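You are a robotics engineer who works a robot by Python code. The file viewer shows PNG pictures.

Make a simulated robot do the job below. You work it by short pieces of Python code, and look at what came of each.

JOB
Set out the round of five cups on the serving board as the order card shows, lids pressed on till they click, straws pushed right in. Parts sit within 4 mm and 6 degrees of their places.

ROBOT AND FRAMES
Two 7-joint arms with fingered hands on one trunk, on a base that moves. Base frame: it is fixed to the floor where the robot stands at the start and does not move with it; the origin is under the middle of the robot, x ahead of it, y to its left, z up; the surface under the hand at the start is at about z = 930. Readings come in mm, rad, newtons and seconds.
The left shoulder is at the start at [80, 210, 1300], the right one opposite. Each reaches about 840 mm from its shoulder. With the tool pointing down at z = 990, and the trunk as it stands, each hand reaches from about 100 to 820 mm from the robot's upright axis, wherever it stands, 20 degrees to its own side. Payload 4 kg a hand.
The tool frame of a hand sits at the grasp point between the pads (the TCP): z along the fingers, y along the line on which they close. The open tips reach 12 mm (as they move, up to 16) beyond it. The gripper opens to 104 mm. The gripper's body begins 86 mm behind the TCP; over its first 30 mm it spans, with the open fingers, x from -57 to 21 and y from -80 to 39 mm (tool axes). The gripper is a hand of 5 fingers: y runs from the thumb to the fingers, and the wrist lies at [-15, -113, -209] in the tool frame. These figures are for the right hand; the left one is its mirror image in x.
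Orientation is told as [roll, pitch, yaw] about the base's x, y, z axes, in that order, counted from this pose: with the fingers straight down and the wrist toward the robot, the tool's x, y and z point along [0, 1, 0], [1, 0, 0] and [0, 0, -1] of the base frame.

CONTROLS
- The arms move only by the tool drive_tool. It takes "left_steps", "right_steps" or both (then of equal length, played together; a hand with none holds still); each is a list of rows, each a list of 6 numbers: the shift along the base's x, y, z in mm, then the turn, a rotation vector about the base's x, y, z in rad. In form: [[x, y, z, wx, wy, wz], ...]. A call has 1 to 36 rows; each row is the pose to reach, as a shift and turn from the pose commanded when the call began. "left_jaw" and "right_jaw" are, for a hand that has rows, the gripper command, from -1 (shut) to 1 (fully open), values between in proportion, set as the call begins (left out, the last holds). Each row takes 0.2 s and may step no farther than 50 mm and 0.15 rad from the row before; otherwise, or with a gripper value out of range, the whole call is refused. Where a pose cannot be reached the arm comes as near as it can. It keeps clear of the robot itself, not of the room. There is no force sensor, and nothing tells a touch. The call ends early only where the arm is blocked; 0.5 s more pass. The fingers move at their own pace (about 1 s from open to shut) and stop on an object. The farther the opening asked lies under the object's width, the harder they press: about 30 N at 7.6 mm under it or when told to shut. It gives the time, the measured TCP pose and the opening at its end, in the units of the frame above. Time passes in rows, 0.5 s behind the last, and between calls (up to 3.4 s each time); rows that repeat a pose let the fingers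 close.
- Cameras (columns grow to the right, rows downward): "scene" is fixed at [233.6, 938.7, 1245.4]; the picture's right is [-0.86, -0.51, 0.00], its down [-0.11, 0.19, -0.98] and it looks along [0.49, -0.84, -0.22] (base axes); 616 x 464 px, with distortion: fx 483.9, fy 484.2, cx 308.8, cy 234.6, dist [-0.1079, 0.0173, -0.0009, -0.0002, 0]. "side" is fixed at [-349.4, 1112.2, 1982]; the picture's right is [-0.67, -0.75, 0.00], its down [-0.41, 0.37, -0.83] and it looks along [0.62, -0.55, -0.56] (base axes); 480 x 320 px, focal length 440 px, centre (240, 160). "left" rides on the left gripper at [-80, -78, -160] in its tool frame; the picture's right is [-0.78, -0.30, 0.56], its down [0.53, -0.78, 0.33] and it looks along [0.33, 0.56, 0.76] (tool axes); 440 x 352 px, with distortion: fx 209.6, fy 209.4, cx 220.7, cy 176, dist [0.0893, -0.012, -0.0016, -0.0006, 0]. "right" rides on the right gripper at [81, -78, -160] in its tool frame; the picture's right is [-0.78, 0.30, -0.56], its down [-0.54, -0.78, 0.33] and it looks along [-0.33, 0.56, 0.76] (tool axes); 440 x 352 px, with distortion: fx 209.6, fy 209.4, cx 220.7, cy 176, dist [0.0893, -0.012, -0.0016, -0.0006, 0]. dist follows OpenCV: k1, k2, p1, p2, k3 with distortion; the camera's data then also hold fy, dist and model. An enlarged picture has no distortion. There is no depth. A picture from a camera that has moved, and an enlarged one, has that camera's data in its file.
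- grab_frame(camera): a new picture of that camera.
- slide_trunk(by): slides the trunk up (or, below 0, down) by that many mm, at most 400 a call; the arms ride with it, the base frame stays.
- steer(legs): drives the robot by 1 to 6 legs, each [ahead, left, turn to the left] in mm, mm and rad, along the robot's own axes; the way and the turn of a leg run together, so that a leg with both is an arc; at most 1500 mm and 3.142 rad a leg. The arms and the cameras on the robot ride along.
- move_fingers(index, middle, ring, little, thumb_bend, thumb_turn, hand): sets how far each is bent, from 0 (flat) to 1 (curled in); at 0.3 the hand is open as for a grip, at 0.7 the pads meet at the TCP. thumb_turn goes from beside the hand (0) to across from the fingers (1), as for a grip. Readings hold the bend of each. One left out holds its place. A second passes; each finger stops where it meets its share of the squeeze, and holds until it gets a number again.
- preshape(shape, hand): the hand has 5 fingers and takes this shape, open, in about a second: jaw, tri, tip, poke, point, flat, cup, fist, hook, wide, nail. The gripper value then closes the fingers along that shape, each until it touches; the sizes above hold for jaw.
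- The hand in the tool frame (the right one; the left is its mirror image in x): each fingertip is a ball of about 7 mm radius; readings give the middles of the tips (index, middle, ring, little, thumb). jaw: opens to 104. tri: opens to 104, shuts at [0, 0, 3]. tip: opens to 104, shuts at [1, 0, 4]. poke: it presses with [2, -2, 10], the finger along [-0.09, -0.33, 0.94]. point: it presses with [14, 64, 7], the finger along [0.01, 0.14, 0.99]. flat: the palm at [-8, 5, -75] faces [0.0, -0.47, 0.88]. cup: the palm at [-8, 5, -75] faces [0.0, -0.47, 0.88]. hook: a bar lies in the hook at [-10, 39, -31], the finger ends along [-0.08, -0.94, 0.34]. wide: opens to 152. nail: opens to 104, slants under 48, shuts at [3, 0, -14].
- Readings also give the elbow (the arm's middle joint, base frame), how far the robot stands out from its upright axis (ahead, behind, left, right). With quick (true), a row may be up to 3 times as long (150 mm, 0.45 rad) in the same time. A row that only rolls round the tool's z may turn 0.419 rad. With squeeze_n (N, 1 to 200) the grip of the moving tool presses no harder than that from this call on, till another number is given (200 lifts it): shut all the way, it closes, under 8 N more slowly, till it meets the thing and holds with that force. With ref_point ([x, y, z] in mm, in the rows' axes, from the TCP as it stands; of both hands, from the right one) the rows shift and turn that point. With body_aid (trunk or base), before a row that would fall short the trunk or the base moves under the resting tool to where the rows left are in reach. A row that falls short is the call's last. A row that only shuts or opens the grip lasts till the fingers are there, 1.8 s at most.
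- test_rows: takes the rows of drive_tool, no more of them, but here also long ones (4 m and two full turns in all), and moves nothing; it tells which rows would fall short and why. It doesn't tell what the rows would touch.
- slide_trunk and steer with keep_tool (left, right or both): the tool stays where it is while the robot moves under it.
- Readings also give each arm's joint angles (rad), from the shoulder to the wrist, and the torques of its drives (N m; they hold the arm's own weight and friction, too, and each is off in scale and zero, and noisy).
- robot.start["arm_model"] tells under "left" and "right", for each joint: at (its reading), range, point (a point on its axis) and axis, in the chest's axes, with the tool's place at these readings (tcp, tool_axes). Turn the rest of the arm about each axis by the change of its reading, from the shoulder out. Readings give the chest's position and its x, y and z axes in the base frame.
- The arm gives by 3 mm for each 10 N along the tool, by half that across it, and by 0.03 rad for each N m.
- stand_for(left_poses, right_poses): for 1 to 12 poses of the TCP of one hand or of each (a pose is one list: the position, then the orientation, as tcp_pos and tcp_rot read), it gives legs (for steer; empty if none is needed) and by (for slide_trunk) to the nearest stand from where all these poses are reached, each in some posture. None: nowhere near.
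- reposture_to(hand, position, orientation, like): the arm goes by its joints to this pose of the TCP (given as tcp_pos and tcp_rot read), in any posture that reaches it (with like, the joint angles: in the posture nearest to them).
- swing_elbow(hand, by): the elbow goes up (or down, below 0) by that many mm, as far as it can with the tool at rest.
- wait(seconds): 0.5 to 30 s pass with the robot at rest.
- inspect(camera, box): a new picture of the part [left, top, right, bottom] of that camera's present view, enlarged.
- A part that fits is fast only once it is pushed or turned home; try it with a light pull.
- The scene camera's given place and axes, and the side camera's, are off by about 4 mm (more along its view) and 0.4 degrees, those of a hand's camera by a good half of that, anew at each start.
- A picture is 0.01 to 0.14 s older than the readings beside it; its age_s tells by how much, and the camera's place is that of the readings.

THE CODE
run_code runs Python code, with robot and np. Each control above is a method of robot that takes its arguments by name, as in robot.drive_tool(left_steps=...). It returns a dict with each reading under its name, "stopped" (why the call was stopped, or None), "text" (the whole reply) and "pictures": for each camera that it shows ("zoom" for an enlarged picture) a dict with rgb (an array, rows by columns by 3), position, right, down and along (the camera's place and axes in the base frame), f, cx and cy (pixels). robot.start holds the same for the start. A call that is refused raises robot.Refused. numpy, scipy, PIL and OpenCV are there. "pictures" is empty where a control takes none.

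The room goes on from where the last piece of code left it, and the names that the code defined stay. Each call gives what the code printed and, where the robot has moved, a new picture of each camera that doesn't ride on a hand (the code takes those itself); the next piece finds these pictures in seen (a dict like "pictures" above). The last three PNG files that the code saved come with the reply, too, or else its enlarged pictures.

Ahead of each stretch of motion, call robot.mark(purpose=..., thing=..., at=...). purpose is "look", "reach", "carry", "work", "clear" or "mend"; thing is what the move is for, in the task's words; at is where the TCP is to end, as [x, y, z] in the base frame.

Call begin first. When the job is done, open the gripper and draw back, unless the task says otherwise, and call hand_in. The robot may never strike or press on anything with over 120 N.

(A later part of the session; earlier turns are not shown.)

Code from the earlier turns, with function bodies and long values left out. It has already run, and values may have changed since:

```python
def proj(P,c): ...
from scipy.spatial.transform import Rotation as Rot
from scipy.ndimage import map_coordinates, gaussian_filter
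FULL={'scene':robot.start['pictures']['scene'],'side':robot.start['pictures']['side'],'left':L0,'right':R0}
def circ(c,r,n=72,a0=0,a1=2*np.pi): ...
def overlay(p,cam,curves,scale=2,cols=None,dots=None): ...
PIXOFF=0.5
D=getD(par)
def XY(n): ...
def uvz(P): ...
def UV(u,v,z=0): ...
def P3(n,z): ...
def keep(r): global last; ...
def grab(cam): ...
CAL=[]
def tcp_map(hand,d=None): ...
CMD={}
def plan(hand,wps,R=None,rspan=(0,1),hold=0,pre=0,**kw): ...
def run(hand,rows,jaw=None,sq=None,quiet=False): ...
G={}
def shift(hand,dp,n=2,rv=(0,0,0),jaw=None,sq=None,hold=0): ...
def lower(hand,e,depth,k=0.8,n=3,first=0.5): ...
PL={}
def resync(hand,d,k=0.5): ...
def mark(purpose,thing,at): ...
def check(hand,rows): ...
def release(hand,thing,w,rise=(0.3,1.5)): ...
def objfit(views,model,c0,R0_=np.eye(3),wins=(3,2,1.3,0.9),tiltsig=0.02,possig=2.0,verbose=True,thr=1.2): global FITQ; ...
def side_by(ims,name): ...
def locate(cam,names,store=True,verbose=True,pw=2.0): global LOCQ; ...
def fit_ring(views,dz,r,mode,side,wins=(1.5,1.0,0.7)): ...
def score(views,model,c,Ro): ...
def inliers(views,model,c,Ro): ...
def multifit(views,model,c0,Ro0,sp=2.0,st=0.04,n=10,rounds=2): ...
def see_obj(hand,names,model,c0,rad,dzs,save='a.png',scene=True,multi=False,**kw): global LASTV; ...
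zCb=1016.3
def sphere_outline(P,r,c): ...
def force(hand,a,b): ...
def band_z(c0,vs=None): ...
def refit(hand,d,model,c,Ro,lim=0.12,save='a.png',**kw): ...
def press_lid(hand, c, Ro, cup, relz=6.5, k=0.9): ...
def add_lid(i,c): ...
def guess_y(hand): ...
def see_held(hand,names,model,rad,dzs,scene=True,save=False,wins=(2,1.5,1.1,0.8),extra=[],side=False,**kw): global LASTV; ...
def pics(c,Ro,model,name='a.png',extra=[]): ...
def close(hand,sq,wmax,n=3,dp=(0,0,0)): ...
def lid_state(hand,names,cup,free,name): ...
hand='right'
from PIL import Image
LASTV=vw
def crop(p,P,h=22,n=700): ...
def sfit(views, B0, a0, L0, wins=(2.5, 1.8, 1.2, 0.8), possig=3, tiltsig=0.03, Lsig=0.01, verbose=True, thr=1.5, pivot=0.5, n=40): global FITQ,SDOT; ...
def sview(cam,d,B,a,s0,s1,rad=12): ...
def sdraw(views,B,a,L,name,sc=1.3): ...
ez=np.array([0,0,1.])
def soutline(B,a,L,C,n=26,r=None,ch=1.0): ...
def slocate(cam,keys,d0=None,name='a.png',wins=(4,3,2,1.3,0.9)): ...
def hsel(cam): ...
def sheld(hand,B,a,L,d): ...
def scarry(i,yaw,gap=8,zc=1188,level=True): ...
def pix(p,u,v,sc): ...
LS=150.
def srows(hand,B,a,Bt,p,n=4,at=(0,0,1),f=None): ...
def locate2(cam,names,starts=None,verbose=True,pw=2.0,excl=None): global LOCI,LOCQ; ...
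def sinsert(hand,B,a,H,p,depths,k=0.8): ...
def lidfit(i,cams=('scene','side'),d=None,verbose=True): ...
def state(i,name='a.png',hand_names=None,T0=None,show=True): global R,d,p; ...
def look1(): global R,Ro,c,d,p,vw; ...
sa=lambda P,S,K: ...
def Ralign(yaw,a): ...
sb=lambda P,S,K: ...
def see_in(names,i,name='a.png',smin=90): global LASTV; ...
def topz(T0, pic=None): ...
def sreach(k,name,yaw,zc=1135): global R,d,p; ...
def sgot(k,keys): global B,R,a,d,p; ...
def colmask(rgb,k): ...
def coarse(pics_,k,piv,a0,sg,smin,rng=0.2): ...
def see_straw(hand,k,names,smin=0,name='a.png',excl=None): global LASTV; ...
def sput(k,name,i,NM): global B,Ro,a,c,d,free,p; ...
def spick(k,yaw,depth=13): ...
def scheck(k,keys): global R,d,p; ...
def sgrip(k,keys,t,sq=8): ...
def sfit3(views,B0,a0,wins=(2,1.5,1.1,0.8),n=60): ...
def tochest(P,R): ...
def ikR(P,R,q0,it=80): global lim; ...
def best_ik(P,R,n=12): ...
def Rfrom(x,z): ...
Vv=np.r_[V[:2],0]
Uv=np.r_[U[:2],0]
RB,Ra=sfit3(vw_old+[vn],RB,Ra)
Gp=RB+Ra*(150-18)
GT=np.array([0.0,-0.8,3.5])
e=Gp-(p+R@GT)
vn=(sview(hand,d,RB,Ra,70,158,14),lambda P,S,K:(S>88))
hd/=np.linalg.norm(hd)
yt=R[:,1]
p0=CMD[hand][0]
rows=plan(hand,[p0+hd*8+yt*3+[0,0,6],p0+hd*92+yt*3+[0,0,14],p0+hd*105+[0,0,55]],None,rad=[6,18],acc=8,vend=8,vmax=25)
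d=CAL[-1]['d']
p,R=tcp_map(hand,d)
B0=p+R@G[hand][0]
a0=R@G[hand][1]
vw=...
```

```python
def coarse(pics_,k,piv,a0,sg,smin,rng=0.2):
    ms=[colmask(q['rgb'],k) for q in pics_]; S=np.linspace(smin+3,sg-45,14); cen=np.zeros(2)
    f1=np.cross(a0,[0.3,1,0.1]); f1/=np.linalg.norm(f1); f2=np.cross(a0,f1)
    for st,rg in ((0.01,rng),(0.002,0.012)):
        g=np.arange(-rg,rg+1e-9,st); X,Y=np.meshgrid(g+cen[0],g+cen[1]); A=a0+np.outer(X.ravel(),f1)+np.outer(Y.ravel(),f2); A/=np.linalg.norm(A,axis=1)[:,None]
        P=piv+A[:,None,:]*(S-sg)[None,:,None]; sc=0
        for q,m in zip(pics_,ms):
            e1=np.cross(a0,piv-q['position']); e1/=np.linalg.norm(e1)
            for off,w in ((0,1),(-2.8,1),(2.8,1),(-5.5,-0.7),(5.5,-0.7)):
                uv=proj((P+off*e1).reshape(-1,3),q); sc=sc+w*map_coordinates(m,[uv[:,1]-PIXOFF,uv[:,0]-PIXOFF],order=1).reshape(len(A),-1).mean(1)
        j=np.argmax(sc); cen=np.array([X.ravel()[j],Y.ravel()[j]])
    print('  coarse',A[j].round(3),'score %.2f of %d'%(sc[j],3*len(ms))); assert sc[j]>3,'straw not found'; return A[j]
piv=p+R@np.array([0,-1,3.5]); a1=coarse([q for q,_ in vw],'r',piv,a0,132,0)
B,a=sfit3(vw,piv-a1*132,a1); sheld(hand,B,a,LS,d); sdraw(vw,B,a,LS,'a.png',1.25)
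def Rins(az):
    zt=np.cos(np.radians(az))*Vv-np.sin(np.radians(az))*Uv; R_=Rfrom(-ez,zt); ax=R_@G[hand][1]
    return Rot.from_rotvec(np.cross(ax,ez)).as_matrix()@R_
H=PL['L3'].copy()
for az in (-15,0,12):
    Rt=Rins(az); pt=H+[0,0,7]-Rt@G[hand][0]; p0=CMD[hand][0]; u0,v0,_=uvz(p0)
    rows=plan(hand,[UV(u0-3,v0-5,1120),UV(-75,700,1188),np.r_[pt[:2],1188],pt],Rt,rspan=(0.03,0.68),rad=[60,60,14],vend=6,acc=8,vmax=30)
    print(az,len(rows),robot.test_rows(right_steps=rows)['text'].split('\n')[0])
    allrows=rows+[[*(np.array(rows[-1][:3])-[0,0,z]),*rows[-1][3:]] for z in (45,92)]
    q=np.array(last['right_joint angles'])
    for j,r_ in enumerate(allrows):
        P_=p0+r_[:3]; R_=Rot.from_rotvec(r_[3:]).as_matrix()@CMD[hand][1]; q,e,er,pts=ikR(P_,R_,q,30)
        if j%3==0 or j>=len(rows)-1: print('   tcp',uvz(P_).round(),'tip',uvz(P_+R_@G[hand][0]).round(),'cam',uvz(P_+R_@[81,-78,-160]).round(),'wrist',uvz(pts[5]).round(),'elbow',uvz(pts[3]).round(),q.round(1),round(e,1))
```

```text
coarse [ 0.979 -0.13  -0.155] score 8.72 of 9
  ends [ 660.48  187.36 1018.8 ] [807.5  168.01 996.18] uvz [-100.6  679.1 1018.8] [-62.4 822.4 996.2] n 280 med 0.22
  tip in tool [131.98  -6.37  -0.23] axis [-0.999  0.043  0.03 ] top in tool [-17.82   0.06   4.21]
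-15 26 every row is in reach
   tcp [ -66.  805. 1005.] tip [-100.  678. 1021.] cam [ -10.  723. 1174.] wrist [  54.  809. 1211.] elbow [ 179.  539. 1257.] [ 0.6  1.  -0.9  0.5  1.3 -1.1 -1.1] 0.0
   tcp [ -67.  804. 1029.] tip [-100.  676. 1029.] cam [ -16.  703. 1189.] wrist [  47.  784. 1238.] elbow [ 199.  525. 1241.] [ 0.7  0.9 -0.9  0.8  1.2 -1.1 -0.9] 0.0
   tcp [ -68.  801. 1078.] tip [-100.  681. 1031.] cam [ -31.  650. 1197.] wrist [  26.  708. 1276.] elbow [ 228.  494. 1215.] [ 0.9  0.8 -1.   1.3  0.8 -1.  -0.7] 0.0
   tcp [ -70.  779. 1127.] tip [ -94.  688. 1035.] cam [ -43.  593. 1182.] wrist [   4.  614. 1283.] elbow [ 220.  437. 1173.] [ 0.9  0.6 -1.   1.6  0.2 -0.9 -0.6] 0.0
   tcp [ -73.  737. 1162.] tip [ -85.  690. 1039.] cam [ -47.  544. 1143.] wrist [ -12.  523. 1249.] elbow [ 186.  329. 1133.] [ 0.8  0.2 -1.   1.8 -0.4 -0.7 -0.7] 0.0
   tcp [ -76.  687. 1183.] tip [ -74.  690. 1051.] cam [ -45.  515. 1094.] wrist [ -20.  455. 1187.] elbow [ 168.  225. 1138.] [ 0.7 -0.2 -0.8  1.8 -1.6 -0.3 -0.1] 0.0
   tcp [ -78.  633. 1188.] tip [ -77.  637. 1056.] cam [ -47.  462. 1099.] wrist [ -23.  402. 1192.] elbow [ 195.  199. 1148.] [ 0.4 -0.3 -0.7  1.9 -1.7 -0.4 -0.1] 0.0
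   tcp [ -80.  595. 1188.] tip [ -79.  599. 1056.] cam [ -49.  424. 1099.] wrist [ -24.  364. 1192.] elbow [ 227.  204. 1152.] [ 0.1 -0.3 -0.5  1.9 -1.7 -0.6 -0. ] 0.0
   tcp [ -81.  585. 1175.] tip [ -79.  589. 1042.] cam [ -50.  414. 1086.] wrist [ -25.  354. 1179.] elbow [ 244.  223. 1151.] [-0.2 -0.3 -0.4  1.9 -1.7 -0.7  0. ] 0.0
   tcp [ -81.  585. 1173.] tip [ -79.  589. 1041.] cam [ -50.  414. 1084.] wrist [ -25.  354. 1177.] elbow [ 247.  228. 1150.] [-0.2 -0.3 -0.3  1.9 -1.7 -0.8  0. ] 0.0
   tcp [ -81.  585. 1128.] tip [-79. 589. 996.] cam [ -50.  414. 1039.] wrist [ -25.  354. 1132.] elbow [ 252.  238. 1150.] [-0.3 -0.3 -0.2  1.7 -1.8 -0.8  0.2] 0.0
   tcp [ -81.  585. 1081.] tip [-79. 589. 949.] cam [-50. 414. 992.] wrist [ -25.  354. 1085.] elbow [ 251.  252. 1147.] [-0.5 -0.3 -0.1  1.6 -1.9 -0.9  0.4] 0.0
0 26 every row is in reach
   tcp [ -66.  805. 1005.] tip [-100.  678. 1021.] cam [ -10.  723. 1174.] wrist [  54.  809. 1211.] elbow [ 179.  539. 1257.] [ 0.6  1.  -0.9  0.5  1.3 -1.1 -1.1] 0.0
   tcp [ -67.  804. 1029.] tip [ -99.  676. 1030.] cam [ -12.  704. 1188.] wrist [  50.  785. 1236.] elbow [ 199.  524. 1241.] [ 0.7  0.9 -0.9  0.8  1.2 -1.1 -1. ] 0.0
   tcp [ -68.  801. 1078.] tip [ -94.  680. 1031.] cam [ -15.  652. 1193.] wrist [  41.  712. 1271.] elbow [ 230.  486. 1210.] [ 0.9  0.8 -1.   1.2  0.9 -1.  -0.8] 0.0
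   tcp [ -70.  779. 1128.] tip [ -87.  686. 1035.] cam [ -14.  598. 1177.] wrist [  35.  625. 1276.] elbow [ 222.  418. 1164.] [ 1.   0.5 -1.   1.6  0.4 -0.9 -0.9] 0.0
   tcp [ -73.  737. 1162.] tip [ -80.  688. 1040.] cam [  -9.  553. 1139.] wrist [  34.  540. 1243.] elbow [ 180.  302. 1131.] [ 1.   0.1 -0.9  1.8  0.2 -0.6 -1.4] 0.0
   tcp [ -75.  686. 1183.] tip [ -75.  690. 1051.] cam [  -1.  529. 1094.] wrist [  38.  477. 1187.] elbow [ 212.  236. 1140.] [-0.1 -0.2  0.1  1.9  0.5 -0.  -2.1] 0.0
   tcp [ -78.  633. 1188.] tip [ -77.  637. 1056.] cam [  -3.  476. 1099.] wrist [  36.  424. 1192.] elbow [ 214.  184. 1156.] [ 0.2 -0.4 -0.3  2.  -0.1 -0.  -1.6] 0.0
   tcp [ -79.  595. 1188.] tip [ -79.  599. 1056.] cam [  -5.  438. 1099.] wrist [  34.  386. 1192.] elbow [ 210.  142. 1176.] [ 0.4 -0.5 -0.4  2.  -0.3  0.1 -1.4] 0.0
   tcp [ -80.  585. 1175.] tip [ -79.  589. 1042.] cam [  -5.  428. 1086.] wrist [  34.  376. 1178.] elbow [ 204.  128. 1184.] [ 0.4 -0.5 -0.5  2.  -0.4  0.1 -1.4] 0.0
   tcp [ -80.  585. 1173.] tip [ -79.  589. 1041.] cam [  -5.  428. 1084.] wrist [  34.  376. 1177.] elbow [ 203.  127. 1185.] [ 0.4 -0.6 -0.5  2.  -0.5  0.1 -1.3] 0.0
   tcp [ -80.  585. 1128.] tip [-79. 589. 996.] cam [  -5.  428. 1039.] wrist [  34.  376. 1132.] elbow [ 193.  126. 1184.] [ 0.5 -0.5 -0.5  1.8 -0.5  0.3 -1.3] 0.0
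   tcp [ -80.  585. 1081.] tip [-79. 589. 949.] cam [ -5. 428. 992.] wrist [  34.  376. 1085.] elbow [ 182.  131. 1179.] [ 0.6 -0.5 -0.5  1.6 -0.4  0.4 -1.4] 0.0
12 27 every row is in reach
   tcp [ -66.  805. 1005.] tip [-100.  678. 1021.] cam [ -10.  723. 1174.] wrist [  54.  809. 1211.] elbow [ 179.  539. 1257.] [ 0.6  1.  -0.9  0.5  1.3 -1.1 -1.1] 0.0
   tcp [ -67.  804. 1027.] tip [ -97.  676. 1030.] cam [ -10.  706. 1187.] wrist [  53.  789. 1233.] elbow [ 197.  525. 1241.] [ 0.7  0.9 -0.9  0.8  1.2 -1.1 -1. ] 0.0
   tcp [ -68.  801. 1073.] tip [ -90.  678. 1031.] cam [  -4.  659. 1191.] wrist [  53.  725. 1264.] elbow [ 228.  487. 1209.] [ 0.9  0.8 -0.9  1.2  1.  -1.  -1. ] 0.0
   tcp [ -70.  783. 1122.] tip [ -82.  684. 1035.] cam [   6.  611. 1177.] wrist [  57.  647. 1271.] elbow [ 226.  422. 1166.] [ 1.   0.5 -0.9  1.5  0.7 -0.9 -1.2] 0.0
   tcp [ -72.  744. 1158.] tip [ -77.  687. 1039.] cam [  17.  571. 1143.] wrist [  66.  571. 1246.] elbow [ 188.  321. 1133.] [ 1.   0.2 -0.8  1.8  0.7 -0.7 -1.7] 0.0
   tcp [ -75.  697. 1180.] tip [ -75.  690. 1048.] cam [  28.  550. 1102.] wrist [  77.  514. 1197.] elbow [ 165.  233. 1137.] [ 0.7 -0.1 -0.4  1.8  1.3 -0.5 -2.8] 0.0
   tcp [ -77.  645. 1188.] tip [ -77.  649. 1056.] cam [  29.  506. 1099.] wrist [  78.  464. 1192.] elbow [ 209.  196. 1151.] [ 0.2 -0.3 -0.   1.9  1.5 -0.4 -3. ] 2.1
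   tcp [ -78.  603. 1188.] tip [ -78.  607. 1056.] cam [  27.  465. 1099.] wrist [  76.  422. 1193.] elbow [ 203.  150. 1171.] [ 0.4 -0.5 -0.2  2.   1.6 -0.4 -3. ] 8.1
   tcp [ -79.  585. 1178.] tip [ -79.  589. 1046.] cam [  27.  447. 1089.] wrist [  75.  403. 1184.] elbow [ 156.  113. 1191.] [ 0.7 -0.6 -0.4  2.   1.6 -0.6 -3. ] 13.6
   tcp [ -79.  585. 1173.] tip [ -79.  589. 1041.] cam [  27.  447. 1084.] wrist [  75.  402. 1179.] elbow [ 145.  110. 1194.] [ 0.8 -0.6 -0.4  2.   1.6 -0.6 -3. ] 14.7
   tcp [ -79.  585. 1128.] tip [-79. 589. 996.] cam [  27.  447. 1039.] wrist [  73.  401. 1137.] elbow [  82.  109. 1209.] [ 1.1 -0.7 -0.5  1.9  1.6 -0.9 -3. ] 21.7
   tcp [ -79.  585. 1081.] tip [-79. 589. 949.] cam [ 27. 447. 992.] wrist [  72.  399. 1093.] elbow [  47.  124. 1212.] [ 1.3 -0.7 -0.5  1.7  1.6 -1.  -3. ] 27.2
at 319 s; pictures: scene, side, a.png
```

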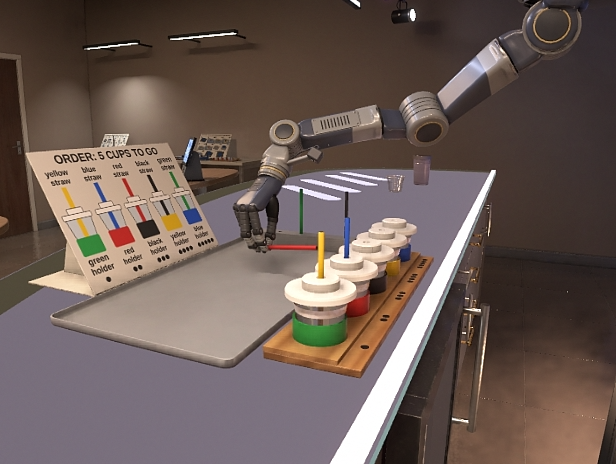

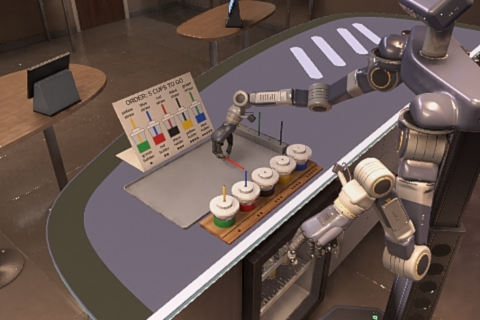

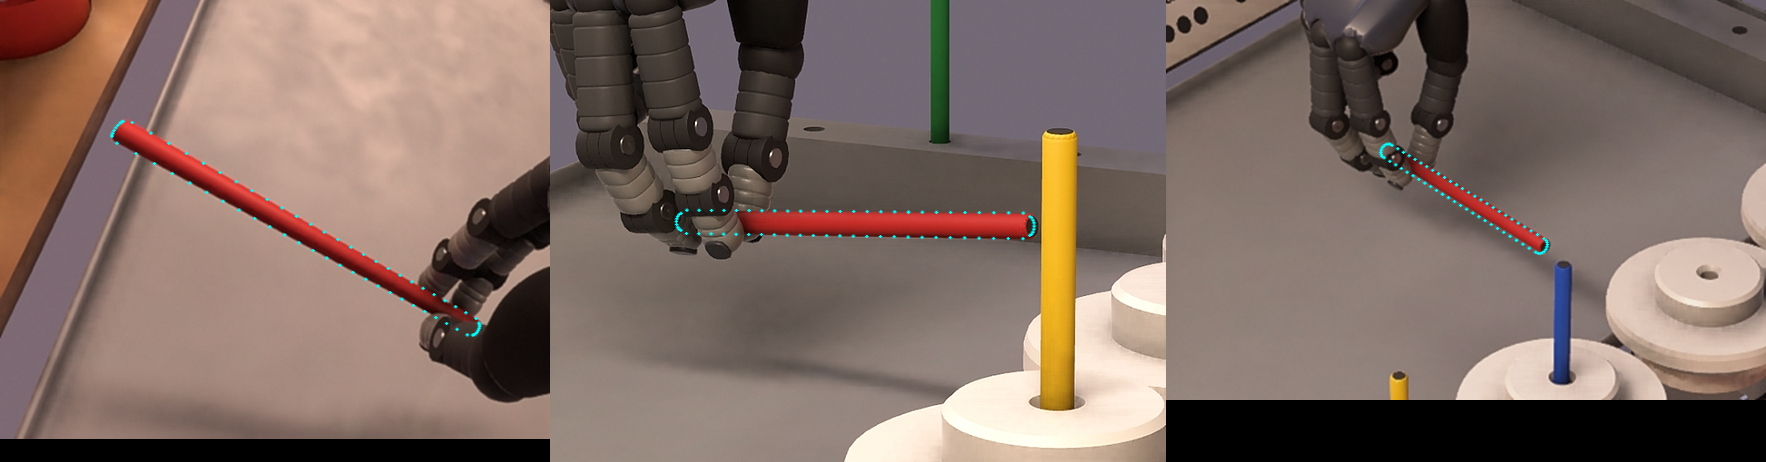

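```python
Rt=Rins(-22); pt=H+[0,0,8]-Rt@G[hand][0]; p0=CMD[hand][0]; u0,v0,_=uvz(p0)
rows=plan(hand,[UV(u0-3,v0-5,1120),UV(-75,700,1188),np.r_[pt[:2],1188],pt],Rt,rspan=(0.03,0.68),rad=[60,60,14],vend=6,acc=8,vmax=30); check(hand,rows)
print(robot.test_rows(right_steps=rows+[[*(np.array(rows[-1][:3])-[0,0,z]),*rows[-1][3:]] for z in (45,95)])['text'].split('\n')[0])
mark('carry','red straw',pt); run(hand,rows); print(last['right_fingertips'],last['right_joint angles'])
grab('right'); Image.fromarray(FULL['right']['rgb']).resize((1100,880),Image.LANCZOS).save('a.png')
```

```text
every row is in reach
t 325.1 rows 26 stop None tcp [572.1, 156.3, 1174.3] err [1.721 0.345 0.396] rot [-1.601, -0.039, 1.316] w 1.6 elbow uvz [ 242.  401. 1161.]
[[8.6, 7.1, 4.6], [-9.0, 8.6, 4.2], [-24.3, -4.0, -63.9], [-37.5, -5.9, -69.6], [0.0, -12.0, 3.5]] [1.169, 0.415, -2.224, 1.829, -1.297, -1.463, 0.023]
at 325 s; pictures: scene, side, a.png
```

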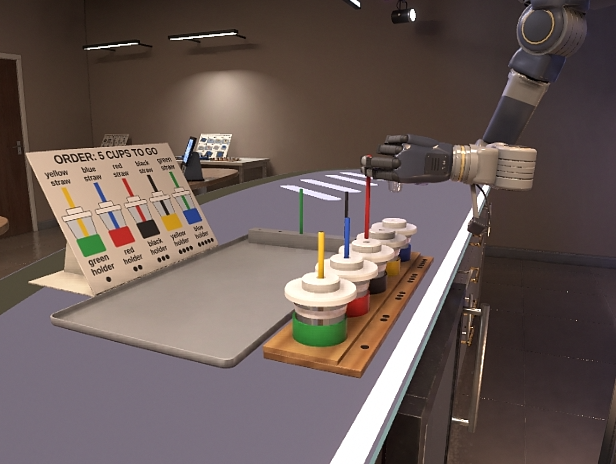

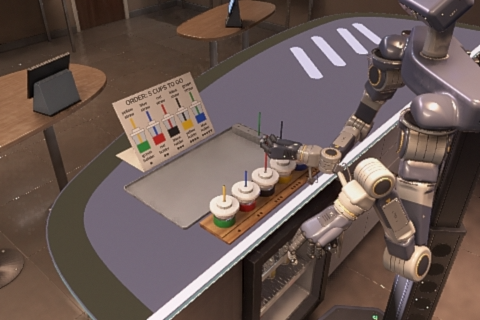

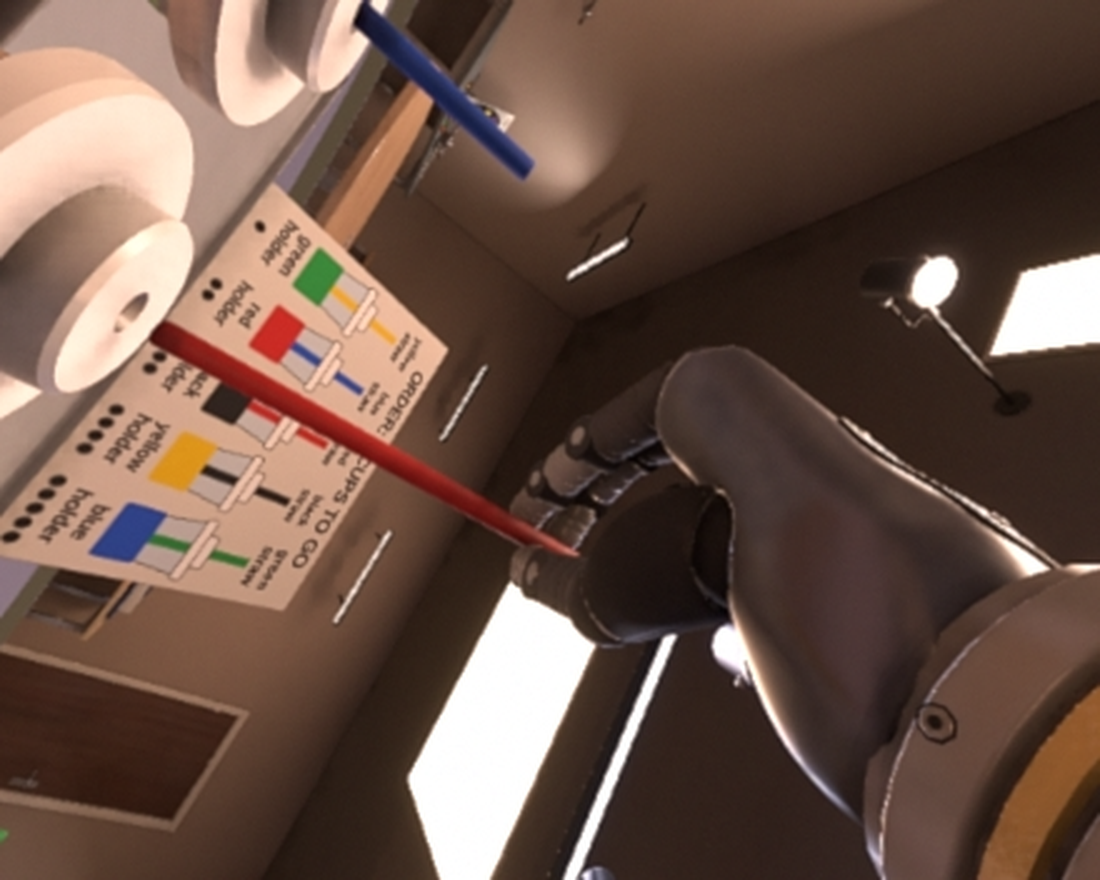

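```python
def see_side(names,smin=0,name='a.png',excl=None,loc=True,k='r'):
    global LASTV
    if loc: d=locate2(hand,names,excl=excl)
    else: d=CAL[-1]['d']; grab(hand)
    p,R=tcp_map(hand,d); B0=p+R@G[hand][0]; a0=R@G[hand][1]; sg=G[hand][0][0]; piv=B0+a0*sg
    grab('scene'); grab('side'); lo=max(smin-6,-8)
    a1=coarse([sview(hand,d,B0,a0,lo,155,20),sview('scene',D['scene'],B0,a0,lo,155,20),sview('side',D['side'],B0,a0,lo,155,20)],k,piv,a0,sg+25,smin+25,0.08) if smin<60 else a0; B0=piv-a1*sg
    m=lambda S,K,top:(S>=smin)&(S<top)&((K!=1)|(smin<=0))
    vw=[(sview(hand,d,B0,a1,lo,155,12),lambda P,S,K:m(S,K,sg-16)),(sview('scene',D['scene'],B0,a1,lo,155,10),lambda P,S,K:m(S,K,sg-20)|(K==2)),(sview('side',D['side'],B0,a1,lo,155,10),lambda P,S,K:m(S,K,sg-30)|(K==2))]
    LASTV=vw; B,a,L=sfit(vw,B0,a1,LS,wins=(2.5,2,1.5,1.1,0.8),pivot=0.7,n=50); sheld(hand,B,a,L,d)
    if name: sdraw(vw,B,a,L,name,1.25)
    return d,p,B,a
d,p,B,a=see_side(['T3','T2']); print('tip-hole',B-H)
tp=[sview(hand,d,B,a,-12,6,14),sview('scene',D['scene'],B,a,-8,8,12)]
side_by([overlay(q,None,[soutline(B,a,LS,q['position'])[0],circ(H,6.4,24),circ(H,25.1,48)],1.5) for q in tp],'b.png')
```

```text
locate right ['T2', 'T3'] n 121 med 0.05 d [-1.   -1.03 -6.69] [-0.12  0.03  0.02]
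  coarse [ 0.003 -0.006  1.   ] score 8.06 of 9
  straw bottom [ 574.55  153.51 1040.07] top [ 574.45  152.67 1190.07] axis [-0.001 -0.006  1.   ] tilt 0.32 L 150.0 n [83, 86, 70] med 0.11
  tip in tool [131.97  -5.71  -0.88] axis [-0.999  0.036  0.031] top in tool [-17.86  -0.32   3.82]
tip-hole [ 0.791 -0.828  6.252]
at 325 s; pictures: a.png, b.png
```

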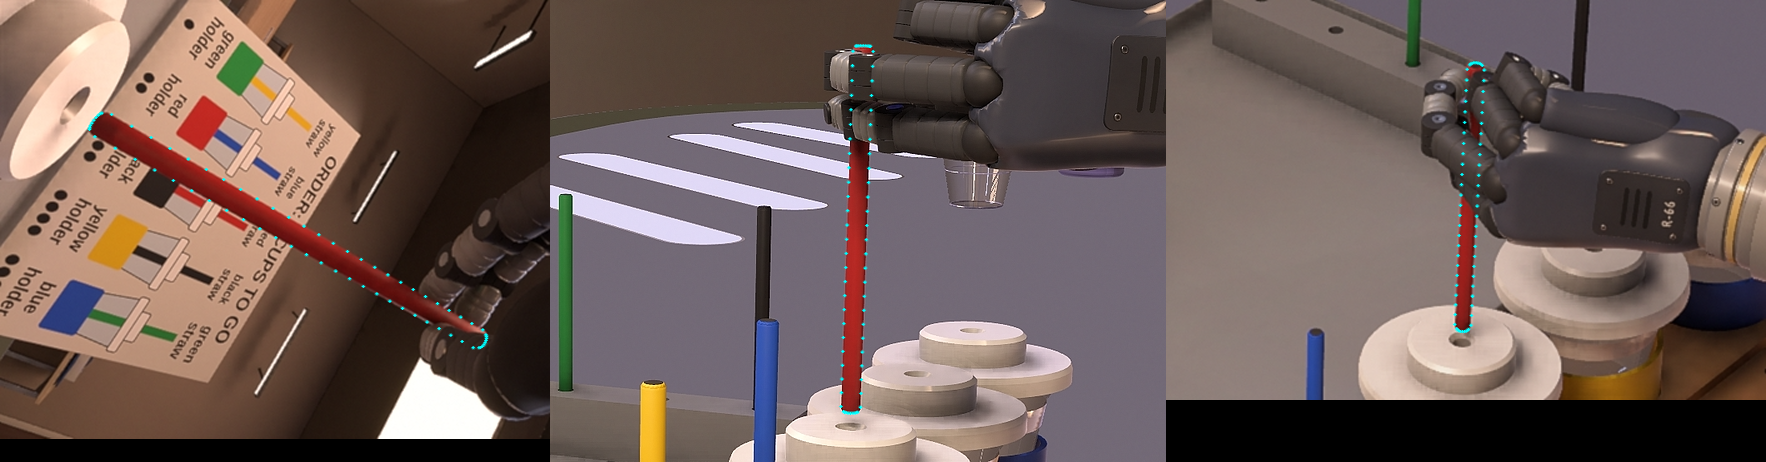

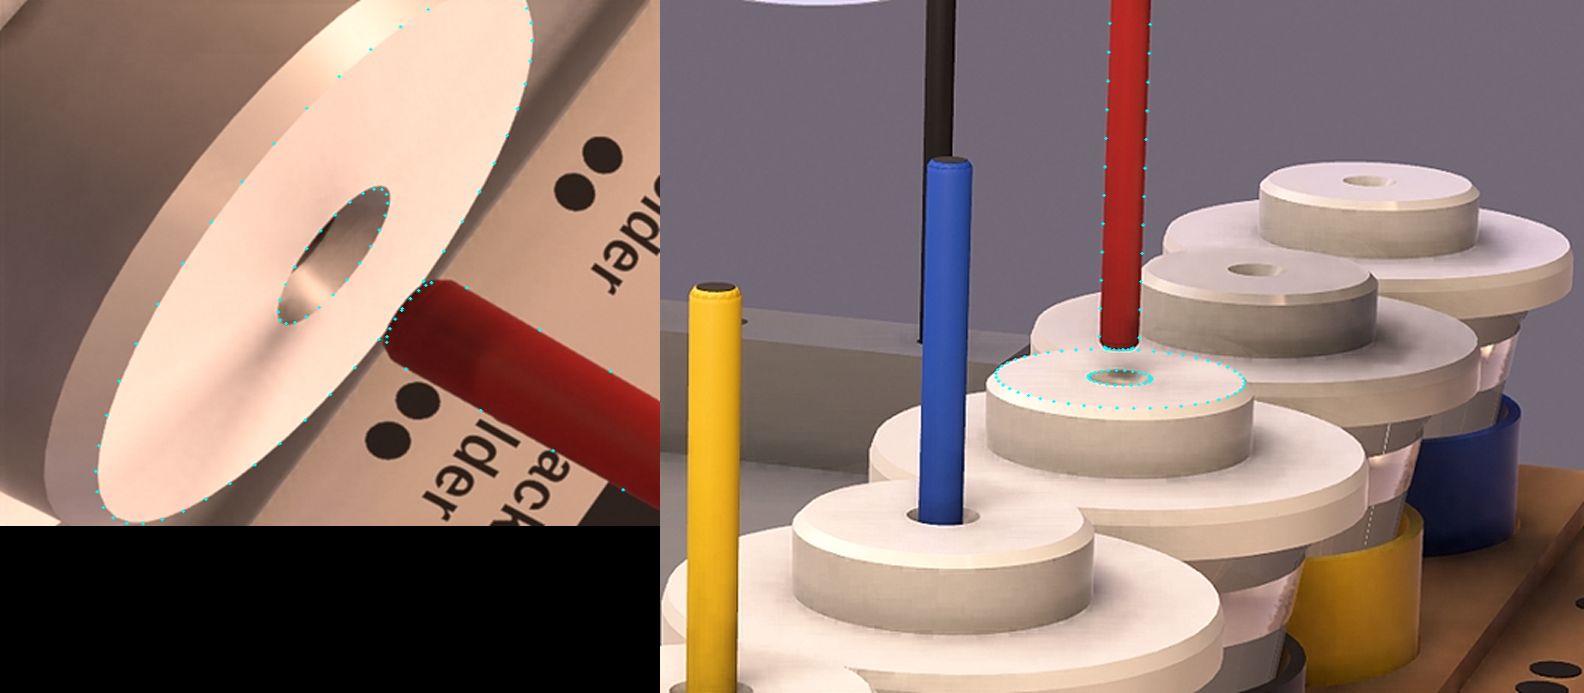

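```python
free=last; g0=G[hand][0].copy(); h=B[2]-H[2]
rows=sinsert(hand,B,a,H,p,[z for z in (-4,-1,3,8,15) if z>-h+0.3])
mark('work','red straw',CMD[hand][0]+[0,0,-(h+85)]); run(hand,rows)
d,p,B,a=see_side(['T3','T2'],smin=19,excl='T3'); print('tip-hole',B-H,force(hand,free,last),last['right_fingertips'])
```

```text
t 326.5 rows 5 stop None tcp [569.9, 157.9, 1152.8] err [0.063 0.543 0.153] rot [-1.604, -0.04, 1.318] w 1.6 elbow uvz [ 240.  395. 1159.]
  locate right ['T2', 'T3'] n 121 med 0.04 d [-1.8  -0.49 -6.34] [-0.1  -0.01  0.03]
  coarse [-0.001 -0.007  1.   ] score 7.97 of 9
  straw bottom [ 573.67  154.49 1019.17] top [ 573.59  153.74 1169.17] axis [-0.001 -0.005  1.   ] tilt 0.29 L 150.0 n [66, 69, 50] med 0.12
  tip in tool [131.98  -5.68  -1.04] axis [-0.999  0.036  0.033] top in tool [-17.84  -0.34   3.92]
tip-hole [ -0.094   0.15  -14.654] [ 0.1  0.8 -0.8] [[8.6, 7.1, 4.6], [-9.0, 8.6, 4.2], [-24.3, -4.0, -63.9], [-37.5, -5.9, -69.6], [0.0, -12.0, 3.5]]
at 327 s; pictures: scene, side, a.png
```

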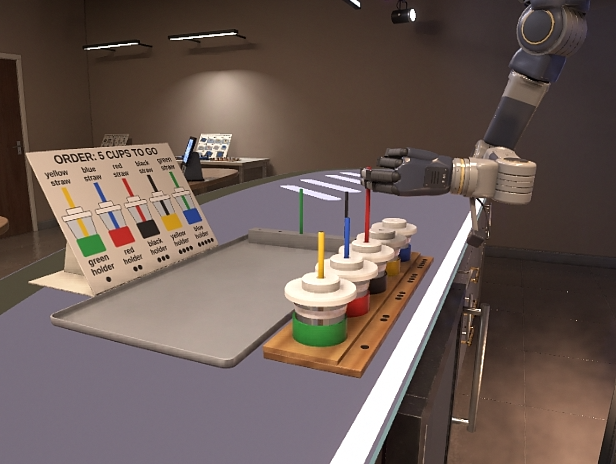

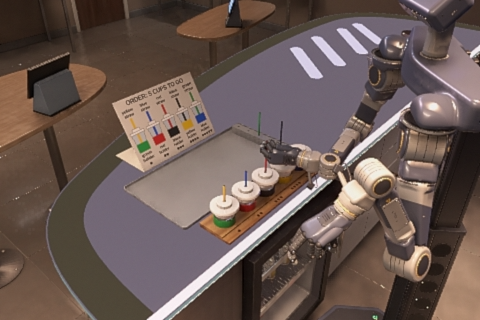

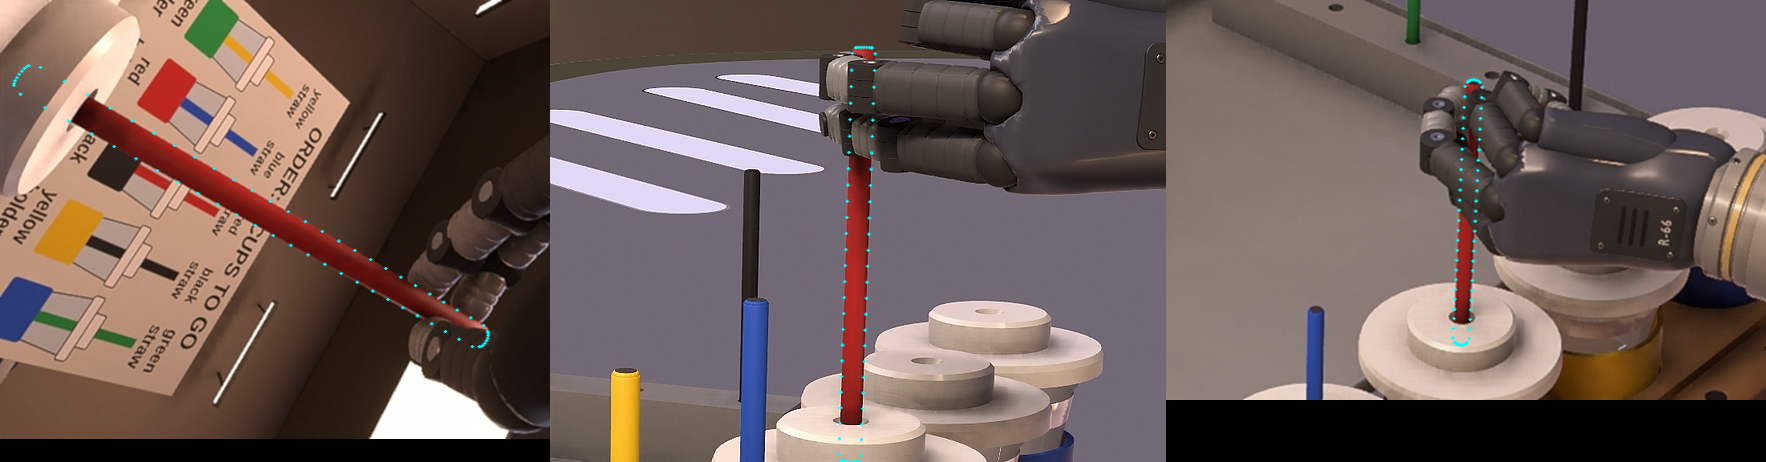

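```python
h=H[2]-B[2]; r0=np.array(srows(hand,B,a,np.r_[H[:2],B[2]],p,1)[0])*0.7; r0[2]=0
rows=[[float(q) for q in r0*f+[0,0,-(z-h),0,0,0]] for f,z in zip((.4,.8,1,1,1,1,1,1,1),(22,33,47,61,72,80,84.5,87,88.3))]
check(hand,rows); run(hand,rows); print(last['right_fingertips'],force(hand,free,last))
d,p,B,a=see_side(['T3','T2'],smin=90,loc=False); c,Ro=state(3); print('at lid',B+a*85-c)
```

```text
t 328.5 rows 9 stop None tcp [570.9, 159.0, 1081.3] err [0.95  1.284 2.299] rot [-1.606, -0.033, 1.314] w 1.1 elbow uvz [ 234.  392. 1156.]
[[8.6, 7.1, 4.6], [-8.8, 8.2, 5.1], [-24.3, -4.0, -63.9], [-37.5, -5.9, -69.6], [-1.4, -11.1, 2.7]] [-2.5 -0.7 -4.3]
  straw bottom [568.29 151.31 947.83] top [ 576.1   154.94 1097.58] axis [0.052 0.024 0.998] tilt 3.29 L 150.0 n [16, 21, 13] med 0.10
  tip in tool [131.57  -9.9   -5.79] axis [-0.995  0.071  0.077] top in tool [-17.61   0.72   5.77]
  lid 3 off [-1.52 -0.96  0.04] axis [-0. -0.  1.] q 0.07
at lid [ 0.472 -0.014 -1.172]
at 329 s; pictures: scene, side, a.png
```

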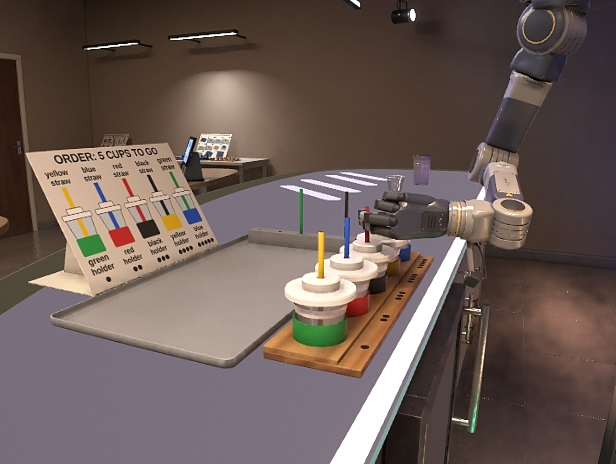

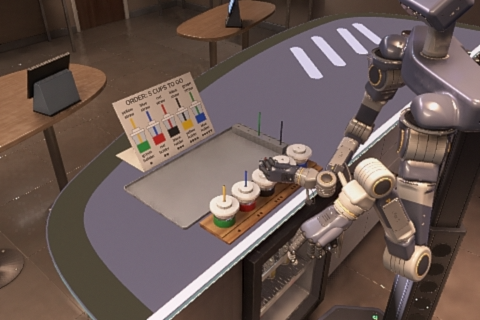

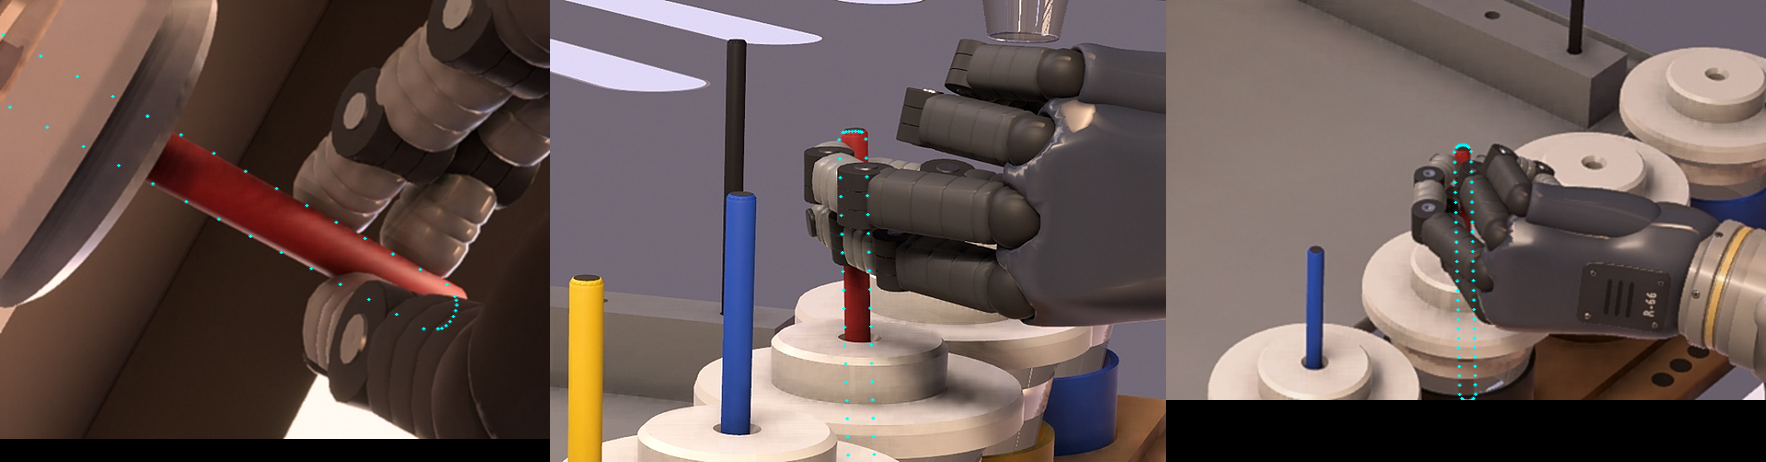

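```python
shift(hand,[0,0,4.5],1); print(last['right_fingertips'],force(hand,free,last))
d,p,B,a=see_side(['T3','T2'],smin=88,loc=False); c,Ro=state(3); print('at lid',B+a*(c[2]-B[2])-c, 'tcp',p)
```

```text
t 329.0 rows 1 stop None tcp [570.9, 159.2, 1083.7] err [0.95  1.484 0.199] rot [-1.604, -0.031, 1.314] w 1.2 elbow uvz [ 235.  389. 1155.]
[[8.6, 7.1, 4.6], [-7.9, 8.0, 4.8], [-24.3, -4.0, -63.9], [-37.5, -5.9, -69.6], [0.2, -10.9, 3.5]] [-2.2 -0.5 -0.1]
  straw bottom [569.45 151.71 950.44] top [ 575.11  156.06 1100.27] axis [0.038 0.029 0.999] tilt 2.73 L 150.0 n [18, 23, 13] med 0.05
  tip in tool [131.36 -10.06  -4.98] axis [-0.996  0.069  0.06 ] top in tool [-18.01   0.3    4.02]
  lid 3 off [-1.47 -0.96  0.08] axis [0.001 0.    1.   ] q 0.06
at lid [ 0.298  0.75  -0.095] tcp [ 571.828  157.19  1082.145]
at 329 s; pictures: scene, side, a.png
```

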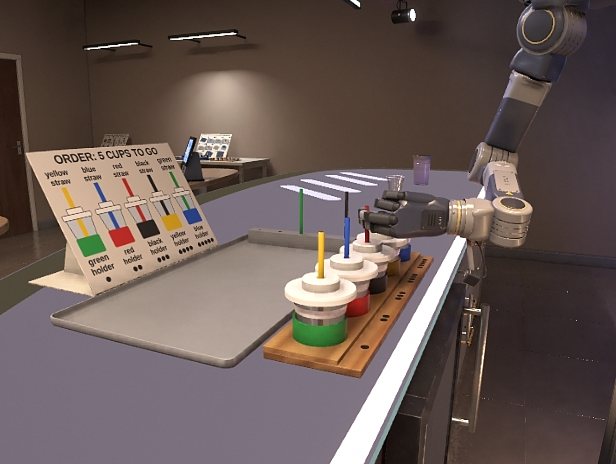

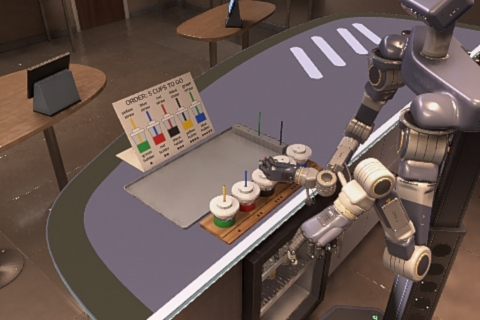

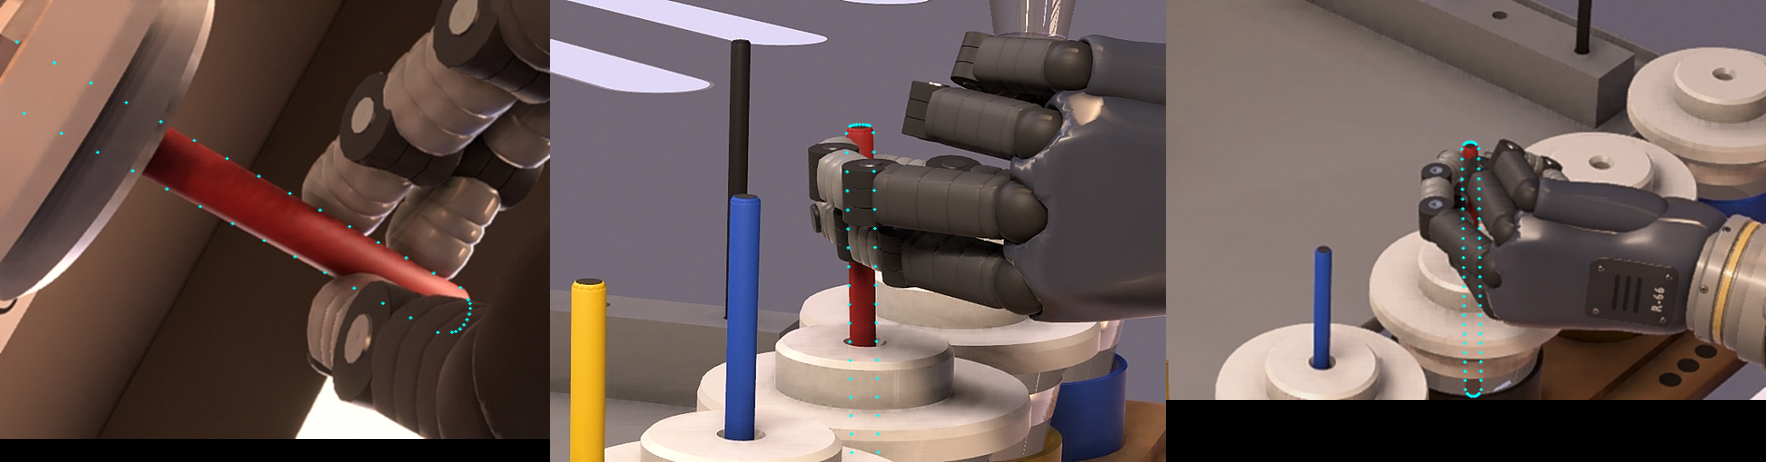

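```python
Hp=B+a*(c[2]-B[2]); tg=np.r_[c[:2]+0.7*(XY('R3')[:2]-c[:2]),Hp[2]]; r0=np.array(srows(hand,Hp,a,tg,p,1)[0]); print(r0)
rows=[[float(q) for q in r0*f+[0,0,z,0,0,0]] for f,z in ((0.5,0.5),(1,0.5),(1,-2.2))]
run(hand,rows); print(last['right_fingertips'],force(hand,free,last))
d,p,B,a=see_side(['T3','T2'],smin=88,loc=False); c,Ro=state(3); print('at lid',B+a*(c[2]-B[2])-c, 'lid vs recess',c-P3('R3',zCb))
```

```text
[-1.101 -0.921  0.005  0.029 -0.038  0.   ]
t 329.9 rows 3 stop None tcp [569.4, 157.3, 1081.1] err [ 0.551  0.505 -0.206] rot [-1.635, -0.069, 1.315] w 1.2 elbow uvz [ 231.  394. 1153.]
[[8.6, 7.1, 4.6], [-7.9, 8.0, 4.8], [-24.3, -4.0, -63.9], [-37.5, -5.9, -69.6], [0.2, -10.9, 3.5]] [-2.4  0.2 -1.5]
  straw bottom [573.39 153.22 948.93] top [ 572.6   154.67 1098.92] axis [-0.005  0.01   1.   ] tilt 0.63 L 150.0 n [16, 23, 14] med 0.07
  tip in tool [131.43 -10.82  -3.89] axis [-0.995  0.079  0.056] top in tool [-17.86   1.04   4.56]
  lid 3 off [-1.04 -0.54  0.06] axis [-0.     0.001  1.   ] q 0.07
at lid [ 0.22   0.238 -0.005] lid vs recess [-1.038 -1.334 17.586]
at 330 s; pictures: scene, side, a.png
```

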